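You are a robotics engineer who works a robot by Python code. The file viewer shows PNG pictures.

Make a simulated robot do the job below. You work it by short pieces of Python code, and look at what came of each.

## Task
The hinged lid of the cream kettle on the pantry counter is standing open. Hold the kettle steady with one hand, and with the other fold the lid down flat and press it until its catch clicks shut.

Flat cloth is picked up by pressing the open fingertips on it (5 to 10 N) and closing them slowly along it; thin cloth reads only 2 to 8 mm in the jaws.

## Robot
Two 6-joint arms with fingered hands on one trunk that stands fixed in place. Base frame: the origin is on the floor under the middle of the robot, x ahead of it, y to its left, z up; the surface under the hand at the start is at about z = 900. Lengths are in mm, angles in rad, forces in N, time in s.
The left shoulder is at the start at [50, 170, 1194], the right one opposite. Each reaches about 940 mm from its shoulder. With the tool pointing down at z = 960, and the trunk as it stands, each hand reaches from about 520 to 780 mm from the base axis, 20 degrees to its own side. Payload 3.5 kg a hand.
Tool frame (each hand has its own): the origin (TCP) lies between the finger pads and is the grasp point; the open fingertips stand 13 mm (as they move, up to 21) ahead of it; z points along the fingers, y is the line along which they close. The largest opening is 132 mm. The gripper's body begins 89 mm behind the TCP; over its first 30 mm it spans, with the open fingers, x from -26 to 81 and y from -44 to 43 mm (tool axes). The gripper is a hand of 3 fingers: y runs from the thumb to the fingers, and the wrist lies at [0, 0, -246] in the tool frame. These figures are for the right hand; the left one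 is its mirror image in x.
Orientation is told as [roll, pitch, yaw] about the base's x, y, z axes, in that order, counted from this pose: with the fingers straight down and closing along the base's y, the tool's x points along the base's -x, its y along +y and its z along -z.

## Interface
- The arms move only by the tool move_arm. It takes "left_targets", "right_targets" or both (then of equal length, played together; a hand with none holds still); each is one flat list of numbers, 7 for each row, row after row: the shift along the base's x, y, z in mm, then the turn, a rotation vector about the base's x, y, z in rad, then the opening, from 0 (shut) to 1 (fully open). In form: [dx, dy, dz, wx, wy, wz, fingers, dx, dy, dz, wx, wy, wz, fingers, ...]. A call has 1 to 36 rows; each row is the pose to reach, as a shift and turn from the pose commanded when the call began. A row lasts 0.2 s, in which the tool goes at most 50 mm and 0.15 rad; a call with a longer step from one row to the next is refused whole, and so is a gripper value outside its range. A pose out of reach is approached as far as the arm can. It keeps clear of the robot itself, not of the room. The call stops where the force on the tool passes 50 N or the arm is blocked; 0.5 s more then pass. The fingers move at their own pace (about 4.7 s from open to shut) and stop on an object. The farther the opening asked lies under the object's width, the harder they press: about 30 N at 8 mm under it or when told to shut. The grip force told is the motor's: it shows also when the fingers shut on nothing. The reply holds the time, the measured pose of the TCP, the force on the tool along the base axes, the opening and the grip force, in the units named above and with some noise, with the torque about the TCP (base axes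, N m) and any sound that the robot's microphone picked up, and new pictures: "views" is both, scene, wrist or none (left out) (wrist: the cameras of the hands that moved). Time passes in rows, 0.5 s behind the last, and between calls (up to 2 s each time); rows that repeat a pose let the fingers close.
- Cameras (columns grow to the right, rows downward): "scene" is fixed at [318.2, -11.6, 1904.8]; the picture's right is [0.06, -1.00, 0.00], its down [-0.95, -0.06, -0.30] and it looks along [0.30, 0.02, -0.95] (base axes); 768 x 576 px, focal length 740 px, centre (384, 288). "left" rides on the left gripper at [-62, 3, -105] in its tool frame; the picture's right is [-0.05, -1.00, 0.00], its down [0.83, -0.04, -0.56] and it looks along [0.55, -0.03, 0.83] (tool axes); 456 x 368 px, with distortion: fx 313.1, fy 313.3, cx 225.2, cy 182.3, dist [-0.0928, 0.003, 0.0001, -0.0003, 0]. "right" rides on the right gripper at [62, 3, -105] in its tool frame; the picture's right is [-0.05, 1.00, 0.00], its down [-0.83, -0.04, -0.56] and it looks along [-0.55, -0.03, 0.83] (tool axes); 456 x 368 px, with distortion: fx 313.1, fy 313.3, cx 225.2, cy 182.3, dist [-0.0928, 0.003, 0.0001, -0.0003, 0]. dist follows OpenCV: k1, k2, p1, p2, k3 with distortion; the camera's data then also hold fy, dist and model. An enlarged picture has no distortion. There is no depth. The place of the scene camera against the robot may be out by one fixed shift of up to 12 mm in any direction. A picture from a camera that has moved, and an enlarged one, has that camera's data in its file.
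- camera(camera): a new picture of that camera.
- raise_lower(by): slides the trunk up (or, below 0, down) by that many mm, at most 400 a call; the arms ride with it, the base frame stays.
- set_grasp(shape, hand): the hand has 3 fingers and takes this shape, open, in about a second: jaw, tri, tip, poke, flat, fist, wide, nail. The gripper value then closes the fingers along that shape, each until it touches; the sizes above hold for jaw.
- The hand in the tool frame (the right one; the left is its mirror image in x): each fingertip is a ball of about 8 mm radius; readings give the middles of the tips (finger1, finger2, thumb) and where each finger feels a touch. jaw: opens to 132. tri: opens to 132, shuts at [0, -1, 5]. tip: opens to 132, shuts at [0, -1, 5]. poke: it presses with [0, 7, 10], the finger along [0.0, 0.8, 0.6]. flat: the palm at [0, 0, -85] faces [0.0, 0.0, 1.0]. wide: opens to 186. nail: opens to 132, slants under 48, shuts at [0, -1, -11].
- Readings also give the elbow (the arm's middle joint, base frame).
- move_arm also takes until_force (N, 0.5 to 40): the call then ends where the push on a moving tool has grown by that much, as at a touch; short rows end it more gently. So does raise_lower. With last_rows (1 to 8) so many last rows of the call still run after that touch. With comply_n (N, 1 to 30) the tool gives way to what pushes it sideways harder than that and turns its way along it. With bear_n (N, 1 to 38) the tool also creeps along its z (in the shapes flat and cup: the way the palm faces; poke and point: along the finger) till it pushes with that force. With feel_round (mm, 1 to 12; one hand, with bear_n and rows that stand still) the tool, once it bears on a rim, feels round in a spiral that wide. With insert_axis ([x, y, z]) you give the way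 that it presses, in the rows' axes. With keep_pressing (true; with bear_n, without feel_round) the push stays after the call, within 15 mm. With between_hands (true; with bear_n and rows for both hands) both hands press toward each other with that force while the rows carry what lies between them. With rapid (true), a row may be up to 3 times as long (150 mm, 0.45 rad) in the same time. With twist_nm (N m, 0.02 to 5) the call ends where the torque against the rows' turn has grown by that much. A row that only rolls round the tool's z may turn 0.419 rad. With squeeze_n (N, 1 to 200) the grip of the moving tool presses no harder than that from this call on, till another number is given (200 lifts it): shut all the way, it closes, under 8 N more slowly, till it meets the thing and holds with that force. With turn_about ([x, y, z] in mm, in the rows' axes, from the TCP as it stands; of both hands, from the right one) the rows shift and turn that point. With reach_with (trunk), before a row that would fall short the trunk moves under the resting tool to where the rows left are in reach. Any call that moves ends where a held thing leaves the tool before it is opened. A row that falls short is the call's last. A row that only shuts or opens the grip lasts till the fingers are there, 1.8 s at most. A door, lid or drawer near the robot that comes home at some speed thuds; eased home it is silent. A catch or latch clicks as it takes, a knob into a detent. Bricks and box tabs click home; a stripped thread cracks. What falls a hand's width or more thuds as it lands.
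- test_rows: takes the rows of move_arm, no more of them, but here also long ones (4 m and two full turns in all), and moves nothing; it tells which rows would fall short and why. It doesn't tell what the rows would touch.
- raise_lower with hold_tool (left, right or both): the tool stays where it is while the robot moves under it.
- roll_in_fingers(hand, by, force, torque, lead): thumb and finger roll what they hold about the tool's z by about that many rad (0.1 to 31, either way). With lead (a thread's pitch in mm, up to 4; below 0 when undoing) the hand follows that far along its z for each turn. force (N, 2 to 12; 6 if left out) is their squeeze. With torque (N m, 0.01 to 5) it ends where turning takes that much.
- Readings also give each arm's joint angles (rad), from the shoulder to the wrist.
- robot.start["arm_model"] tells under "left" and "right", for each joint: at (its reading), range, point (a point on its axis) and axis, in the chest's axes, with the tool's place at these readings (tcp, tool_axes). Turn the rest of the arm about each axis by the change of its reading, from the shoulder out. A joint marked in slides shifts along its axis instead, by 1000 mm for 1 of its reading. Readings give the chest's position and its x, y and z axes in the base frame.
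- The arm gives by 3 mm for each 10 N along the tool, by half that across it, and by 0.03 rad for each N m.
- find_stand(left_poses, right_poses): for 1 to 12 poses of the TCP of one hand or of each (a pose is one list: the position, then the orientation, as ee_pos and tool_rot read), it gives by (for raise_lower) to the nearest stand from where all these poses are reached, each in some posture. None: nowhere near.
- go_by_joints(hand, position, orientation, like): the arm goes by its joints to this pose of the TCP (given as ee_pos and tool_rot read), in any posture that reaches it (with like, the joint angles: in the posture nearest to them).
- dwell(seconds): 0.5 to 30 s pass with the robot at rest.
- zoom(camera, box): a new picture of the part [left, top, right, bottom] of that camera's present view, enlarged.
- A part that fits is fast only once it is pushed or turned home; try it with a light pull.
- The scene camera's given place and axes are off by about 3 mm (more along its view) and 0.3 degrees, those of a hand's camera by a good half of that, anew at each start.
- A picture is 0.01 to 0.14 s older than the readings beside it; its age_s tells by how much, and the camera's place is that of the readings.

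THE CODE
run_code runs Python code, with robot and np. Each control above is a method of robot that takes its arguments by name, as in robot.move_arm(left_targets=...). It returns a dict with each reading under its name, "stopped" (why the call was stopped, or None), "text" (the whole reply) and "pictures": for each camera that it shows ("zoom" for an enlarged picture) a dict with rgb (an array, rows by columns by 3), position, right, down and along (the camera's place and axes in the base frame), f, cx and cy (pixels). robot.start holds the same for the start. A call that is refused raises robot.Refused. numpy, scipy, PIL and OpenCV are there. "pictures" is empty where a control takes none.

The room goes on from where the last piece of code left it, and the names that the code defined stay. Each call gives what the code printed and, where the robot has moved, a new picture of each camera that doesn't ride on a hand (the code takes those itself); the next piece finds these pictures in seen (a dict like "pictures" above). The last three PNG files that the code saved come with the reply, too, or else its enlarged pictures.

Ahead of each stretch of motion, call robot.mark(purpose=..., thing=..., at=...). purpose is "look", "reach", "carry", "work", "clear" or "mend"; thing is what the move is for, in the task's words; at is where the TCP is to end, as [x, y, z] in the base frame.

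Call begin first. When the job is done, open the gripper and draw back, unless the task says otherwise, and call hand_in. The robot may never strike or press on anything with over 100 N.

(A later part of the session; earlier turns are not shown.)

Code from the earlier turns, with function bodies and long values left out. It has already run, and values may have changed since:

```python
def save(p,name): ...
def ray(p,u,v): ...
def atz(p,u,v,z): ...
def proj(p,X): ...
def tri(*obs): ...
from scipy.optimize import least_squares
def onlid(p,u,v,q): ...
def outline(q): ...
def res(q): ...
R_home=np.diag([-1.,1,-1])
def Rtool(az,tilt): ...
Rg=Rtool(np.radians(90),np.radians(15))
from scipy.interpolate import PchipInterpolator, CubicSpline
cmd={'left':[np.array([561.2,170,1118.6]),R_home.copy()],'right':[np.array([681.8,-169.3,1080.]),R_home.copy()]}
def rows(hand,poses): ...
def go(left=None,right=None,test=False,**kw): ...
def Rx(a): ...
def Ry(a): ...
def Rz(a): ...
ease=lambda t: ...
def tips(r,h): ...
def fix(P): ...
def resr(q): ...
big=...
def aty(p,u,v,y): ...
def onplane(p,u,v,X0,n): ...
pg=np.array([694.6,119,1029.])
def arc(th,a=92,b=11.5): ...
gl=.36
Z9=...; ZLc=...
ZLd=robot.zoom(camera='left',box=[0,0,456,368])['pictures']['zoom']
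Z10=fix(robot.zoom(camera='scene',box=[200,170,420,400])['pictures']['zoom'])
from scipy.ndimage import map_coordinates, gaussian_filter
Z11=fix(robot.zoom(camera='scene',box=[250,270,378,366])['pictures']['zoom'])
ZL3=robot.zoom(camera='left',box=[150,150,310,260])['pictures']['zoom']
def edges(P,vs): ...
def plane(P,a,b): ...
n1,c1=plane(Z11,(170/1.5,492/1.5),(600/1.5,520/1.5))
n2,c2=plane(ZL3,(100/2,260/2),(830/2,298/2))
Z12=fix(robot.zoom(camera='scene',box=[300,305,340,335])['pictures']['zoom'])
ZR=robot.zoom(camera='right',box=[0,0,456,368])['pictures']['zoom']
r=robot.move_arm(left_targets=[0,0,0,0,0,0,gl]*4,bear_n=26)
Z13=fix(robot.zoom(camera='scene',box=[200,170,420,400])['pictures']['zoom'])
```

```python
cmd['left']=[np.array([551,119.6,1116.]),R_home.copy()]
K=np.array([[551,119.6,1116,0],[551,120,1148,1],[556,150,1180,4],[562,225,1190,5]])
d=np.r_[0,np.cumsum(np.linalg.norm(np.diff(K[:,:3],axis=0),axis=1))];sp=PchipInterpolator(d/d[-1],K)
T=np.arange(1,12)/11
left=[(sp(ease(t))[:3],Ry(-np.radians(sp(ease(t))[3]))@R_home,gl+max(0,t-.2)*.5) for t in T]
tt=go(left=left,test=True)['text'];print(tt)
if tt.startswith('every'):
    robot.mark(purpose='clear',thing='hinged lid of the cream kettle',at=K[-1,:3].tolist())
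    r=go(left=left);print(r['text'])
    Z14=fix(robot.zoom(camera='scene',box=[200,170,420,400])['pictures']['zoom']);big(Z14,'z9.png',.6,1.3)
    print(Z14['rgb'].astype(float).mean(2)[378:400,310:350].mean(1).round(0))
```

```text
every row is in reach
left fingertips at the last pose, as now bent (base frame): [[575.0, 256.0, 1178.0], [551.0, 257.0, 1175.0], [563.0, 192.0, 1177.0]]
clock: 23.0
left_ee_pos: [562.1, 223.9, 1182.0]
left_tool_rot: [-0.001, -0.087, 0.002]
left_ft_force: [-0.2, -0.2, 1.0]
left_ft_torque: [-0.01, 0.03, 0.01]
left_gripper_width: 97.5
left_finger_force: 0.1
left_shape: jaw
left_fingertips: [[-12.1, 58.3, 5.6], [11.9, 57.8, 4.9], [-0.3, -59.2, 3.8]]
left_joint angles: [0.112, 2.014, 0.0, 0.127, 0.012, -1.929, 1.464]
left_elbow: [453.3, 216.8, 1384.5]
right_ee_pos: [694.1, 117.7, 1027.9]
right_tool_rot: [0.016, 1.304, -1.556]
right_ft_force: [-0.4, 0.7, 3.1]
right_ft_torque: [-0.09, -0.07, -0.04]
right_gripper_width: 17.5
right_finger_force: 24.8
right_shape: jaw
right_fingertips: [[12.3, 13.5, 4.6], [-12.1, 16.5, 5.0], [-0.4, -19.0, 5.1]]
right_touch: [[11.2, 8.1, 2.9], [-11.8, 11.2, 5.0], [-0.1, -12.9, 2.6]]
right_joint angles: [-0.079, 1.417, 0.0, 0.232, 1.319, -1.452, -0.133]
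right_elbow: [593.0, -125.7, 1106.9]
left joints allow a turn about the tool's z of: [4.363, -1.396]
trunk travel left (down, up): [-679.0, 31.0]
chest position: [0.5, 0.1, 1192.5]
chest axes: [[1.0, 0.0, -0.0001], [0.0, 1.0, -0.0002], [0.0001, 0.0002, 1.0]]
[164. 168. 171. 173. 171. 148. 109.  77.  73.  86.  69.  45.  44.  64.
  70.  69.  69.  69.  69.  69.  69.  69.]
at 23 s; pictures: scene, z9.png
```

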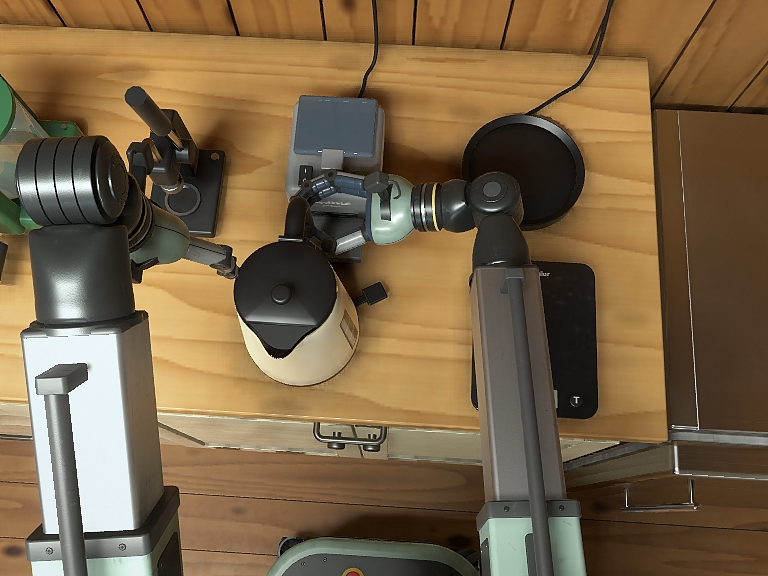

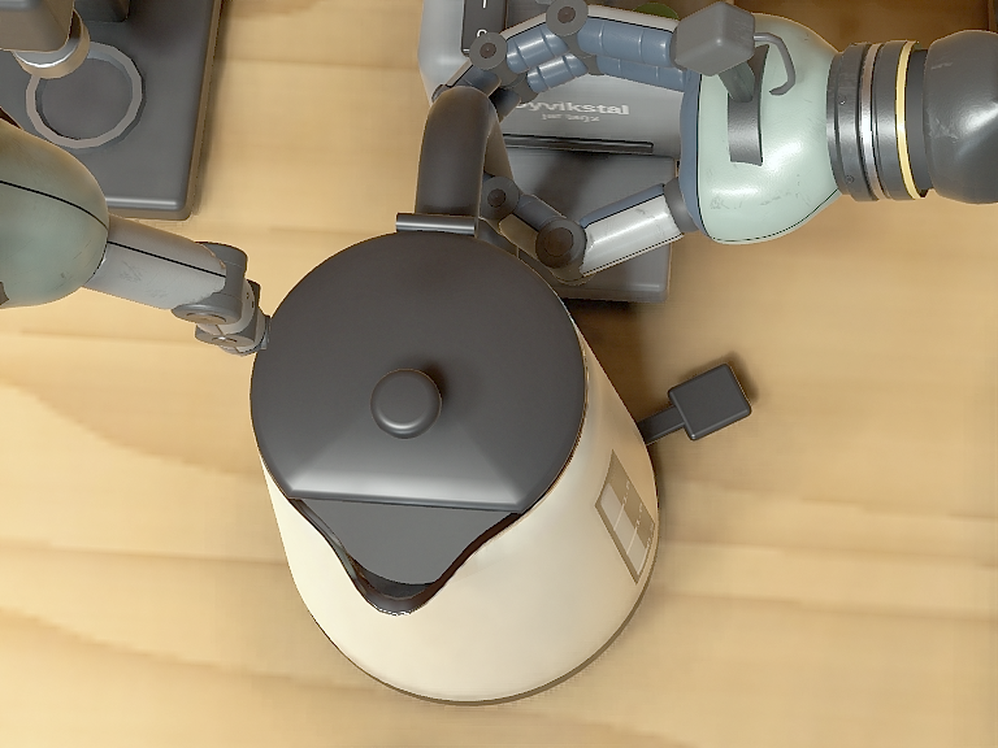

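```python
pe=np.array([690,-40,1075.])
robot.mark(purpose='clear',thing="cream kettle's handle",at=pe.tolist())
r=go(right=[(pg,Rg,.32)]);print(r['right_gripper_width'],r['right_ft_force'],r['stopped'])
if r['right_gripper_width']>36:
    T=np.arange(1,12)/11
    r=go(right=[(pg+(pe-pg)*ease(t),Rg,.32+max(0,t-.45)*.55) for t in T]);print(r['text'])
Z15=fix(robot.zoom(camera='scene',box=[200,170,420,400])['pictures']['zoom'])
print(Z15['rgb'].astype(float).mean(2)[378:400,310:350].mean(1).round(0))
Z16=robot.zoom(camera='scene',box=[150,90,480,400])['pictures']['zoom'];big(Z16,'z9.png',.8,1.3)
ZR=robot.zoom(camera='right',box=[0,0,456,368])['pictures']['zoom'];big(ZR,'r.png',.6,1.5)
```

```text
42.3 [0.6, 0.1, 0.4] None
clock: 26.8
left_ee_pos: [562.3, 223.8, 1181.8]
left_tool_rot: [0.0, -0.087, 0.002]
left_ft_force: [0.2, 0.1, 0.2]
left_ft_torque: [-0.02, 0.02, -0.02]
left_gripper_width: 97.8
left_finger_force: 0.0
left_shape: jaw
left_fingertips: [[-12.1, 58.3, 5.6], [11.9, 57.8, 4.9], [-0.3, -59.2, 3.8]]
left_joint angles: [0.112, 2.014, 0.0, 0.126, 0.01, -1.929, 1.464]
left_elbow: [450.8, 215.4, 1385.3]
right_ee_pos: [690.0, -40.6, 1075.0]
right_tool_rot: [0.01, 1.305, -1.561]
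right_ft_force: [-0.8, -0.4, 0.1]
right_ft_torque: [-0.01, 0.01, 0.02]
right_gripper_width: 80.6
right_finger_force: 0.1
right_shape: jaw
right_fingertips: [[13.0, 49.1, 6.4], [-11.6, 47.8, 5.7], [-0.1, -50.7, 4.6]]
right_joint angles: [0.168, 1.487, 0.0, 0.23, 1.292, -1.707, -0.127]
right_elbow: [591.0, -261.0, 1147.3]
right joints allow a turn about the tool's z of: [3.142, -2.793]
trunk travel left (down, up): [-679.0, 31.0]
chest position: [0.7, -0.1, 1192.5]
chest axes: [[1.0, 0.0, -0.0003], [0.0, 1.0, 0.0], [0.0003, 0.0, 1.0]]
[164. 168. 171. 173. 171. 148. 109.  77.  73.  86.  69.  42.  45.  64.
  70.  69.  69.  69.  69.  69.  69.  69.]
at 27 s; pictures: scene, z9.png, r.png
```

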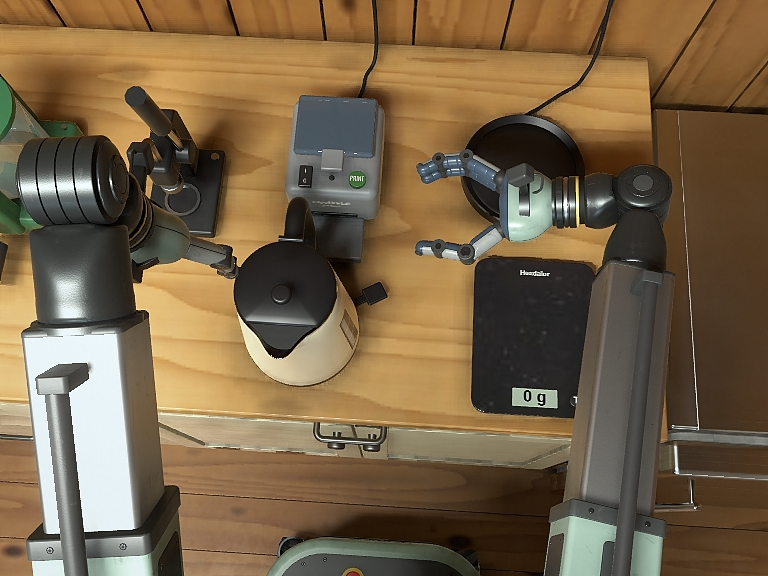

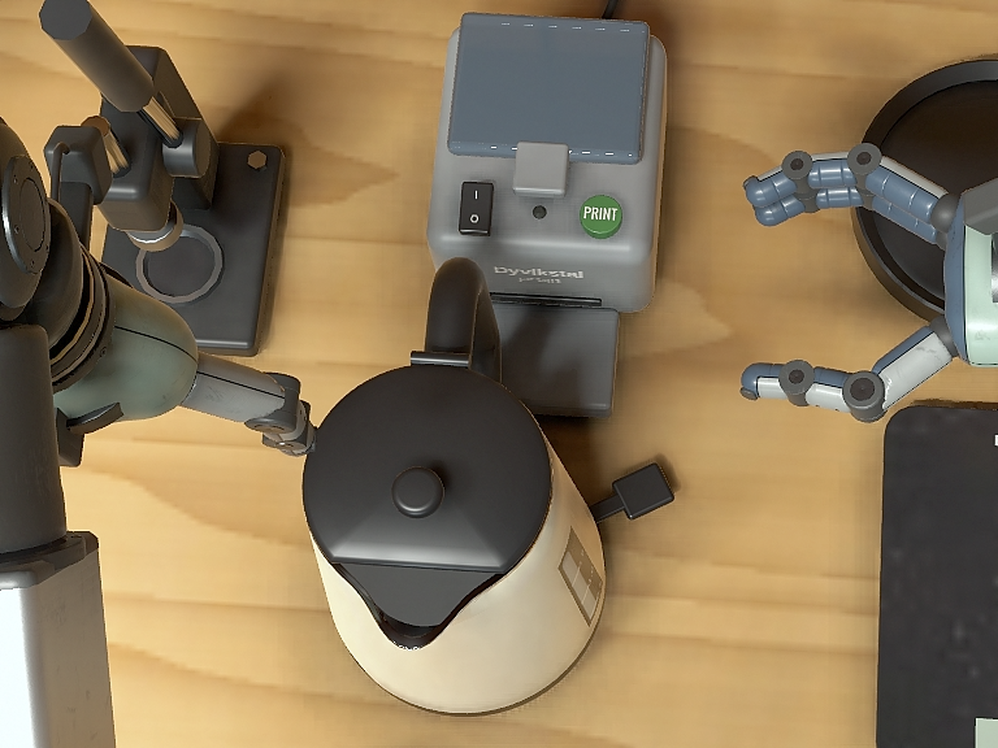

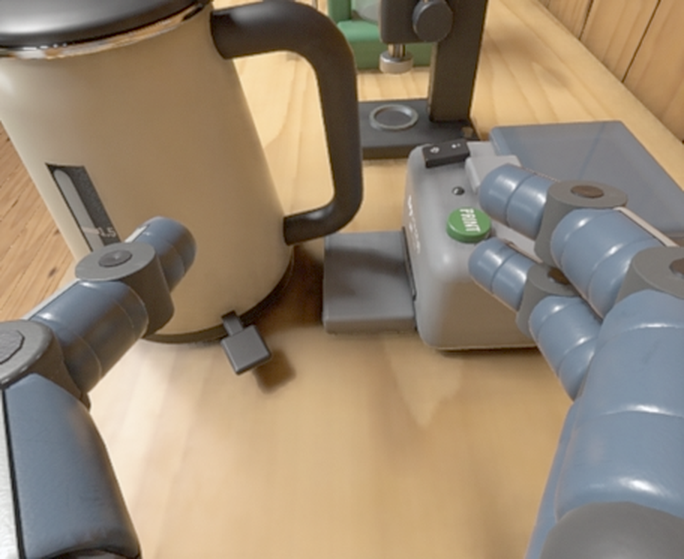

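Request:
hand_in()

```text
Handed in.
```

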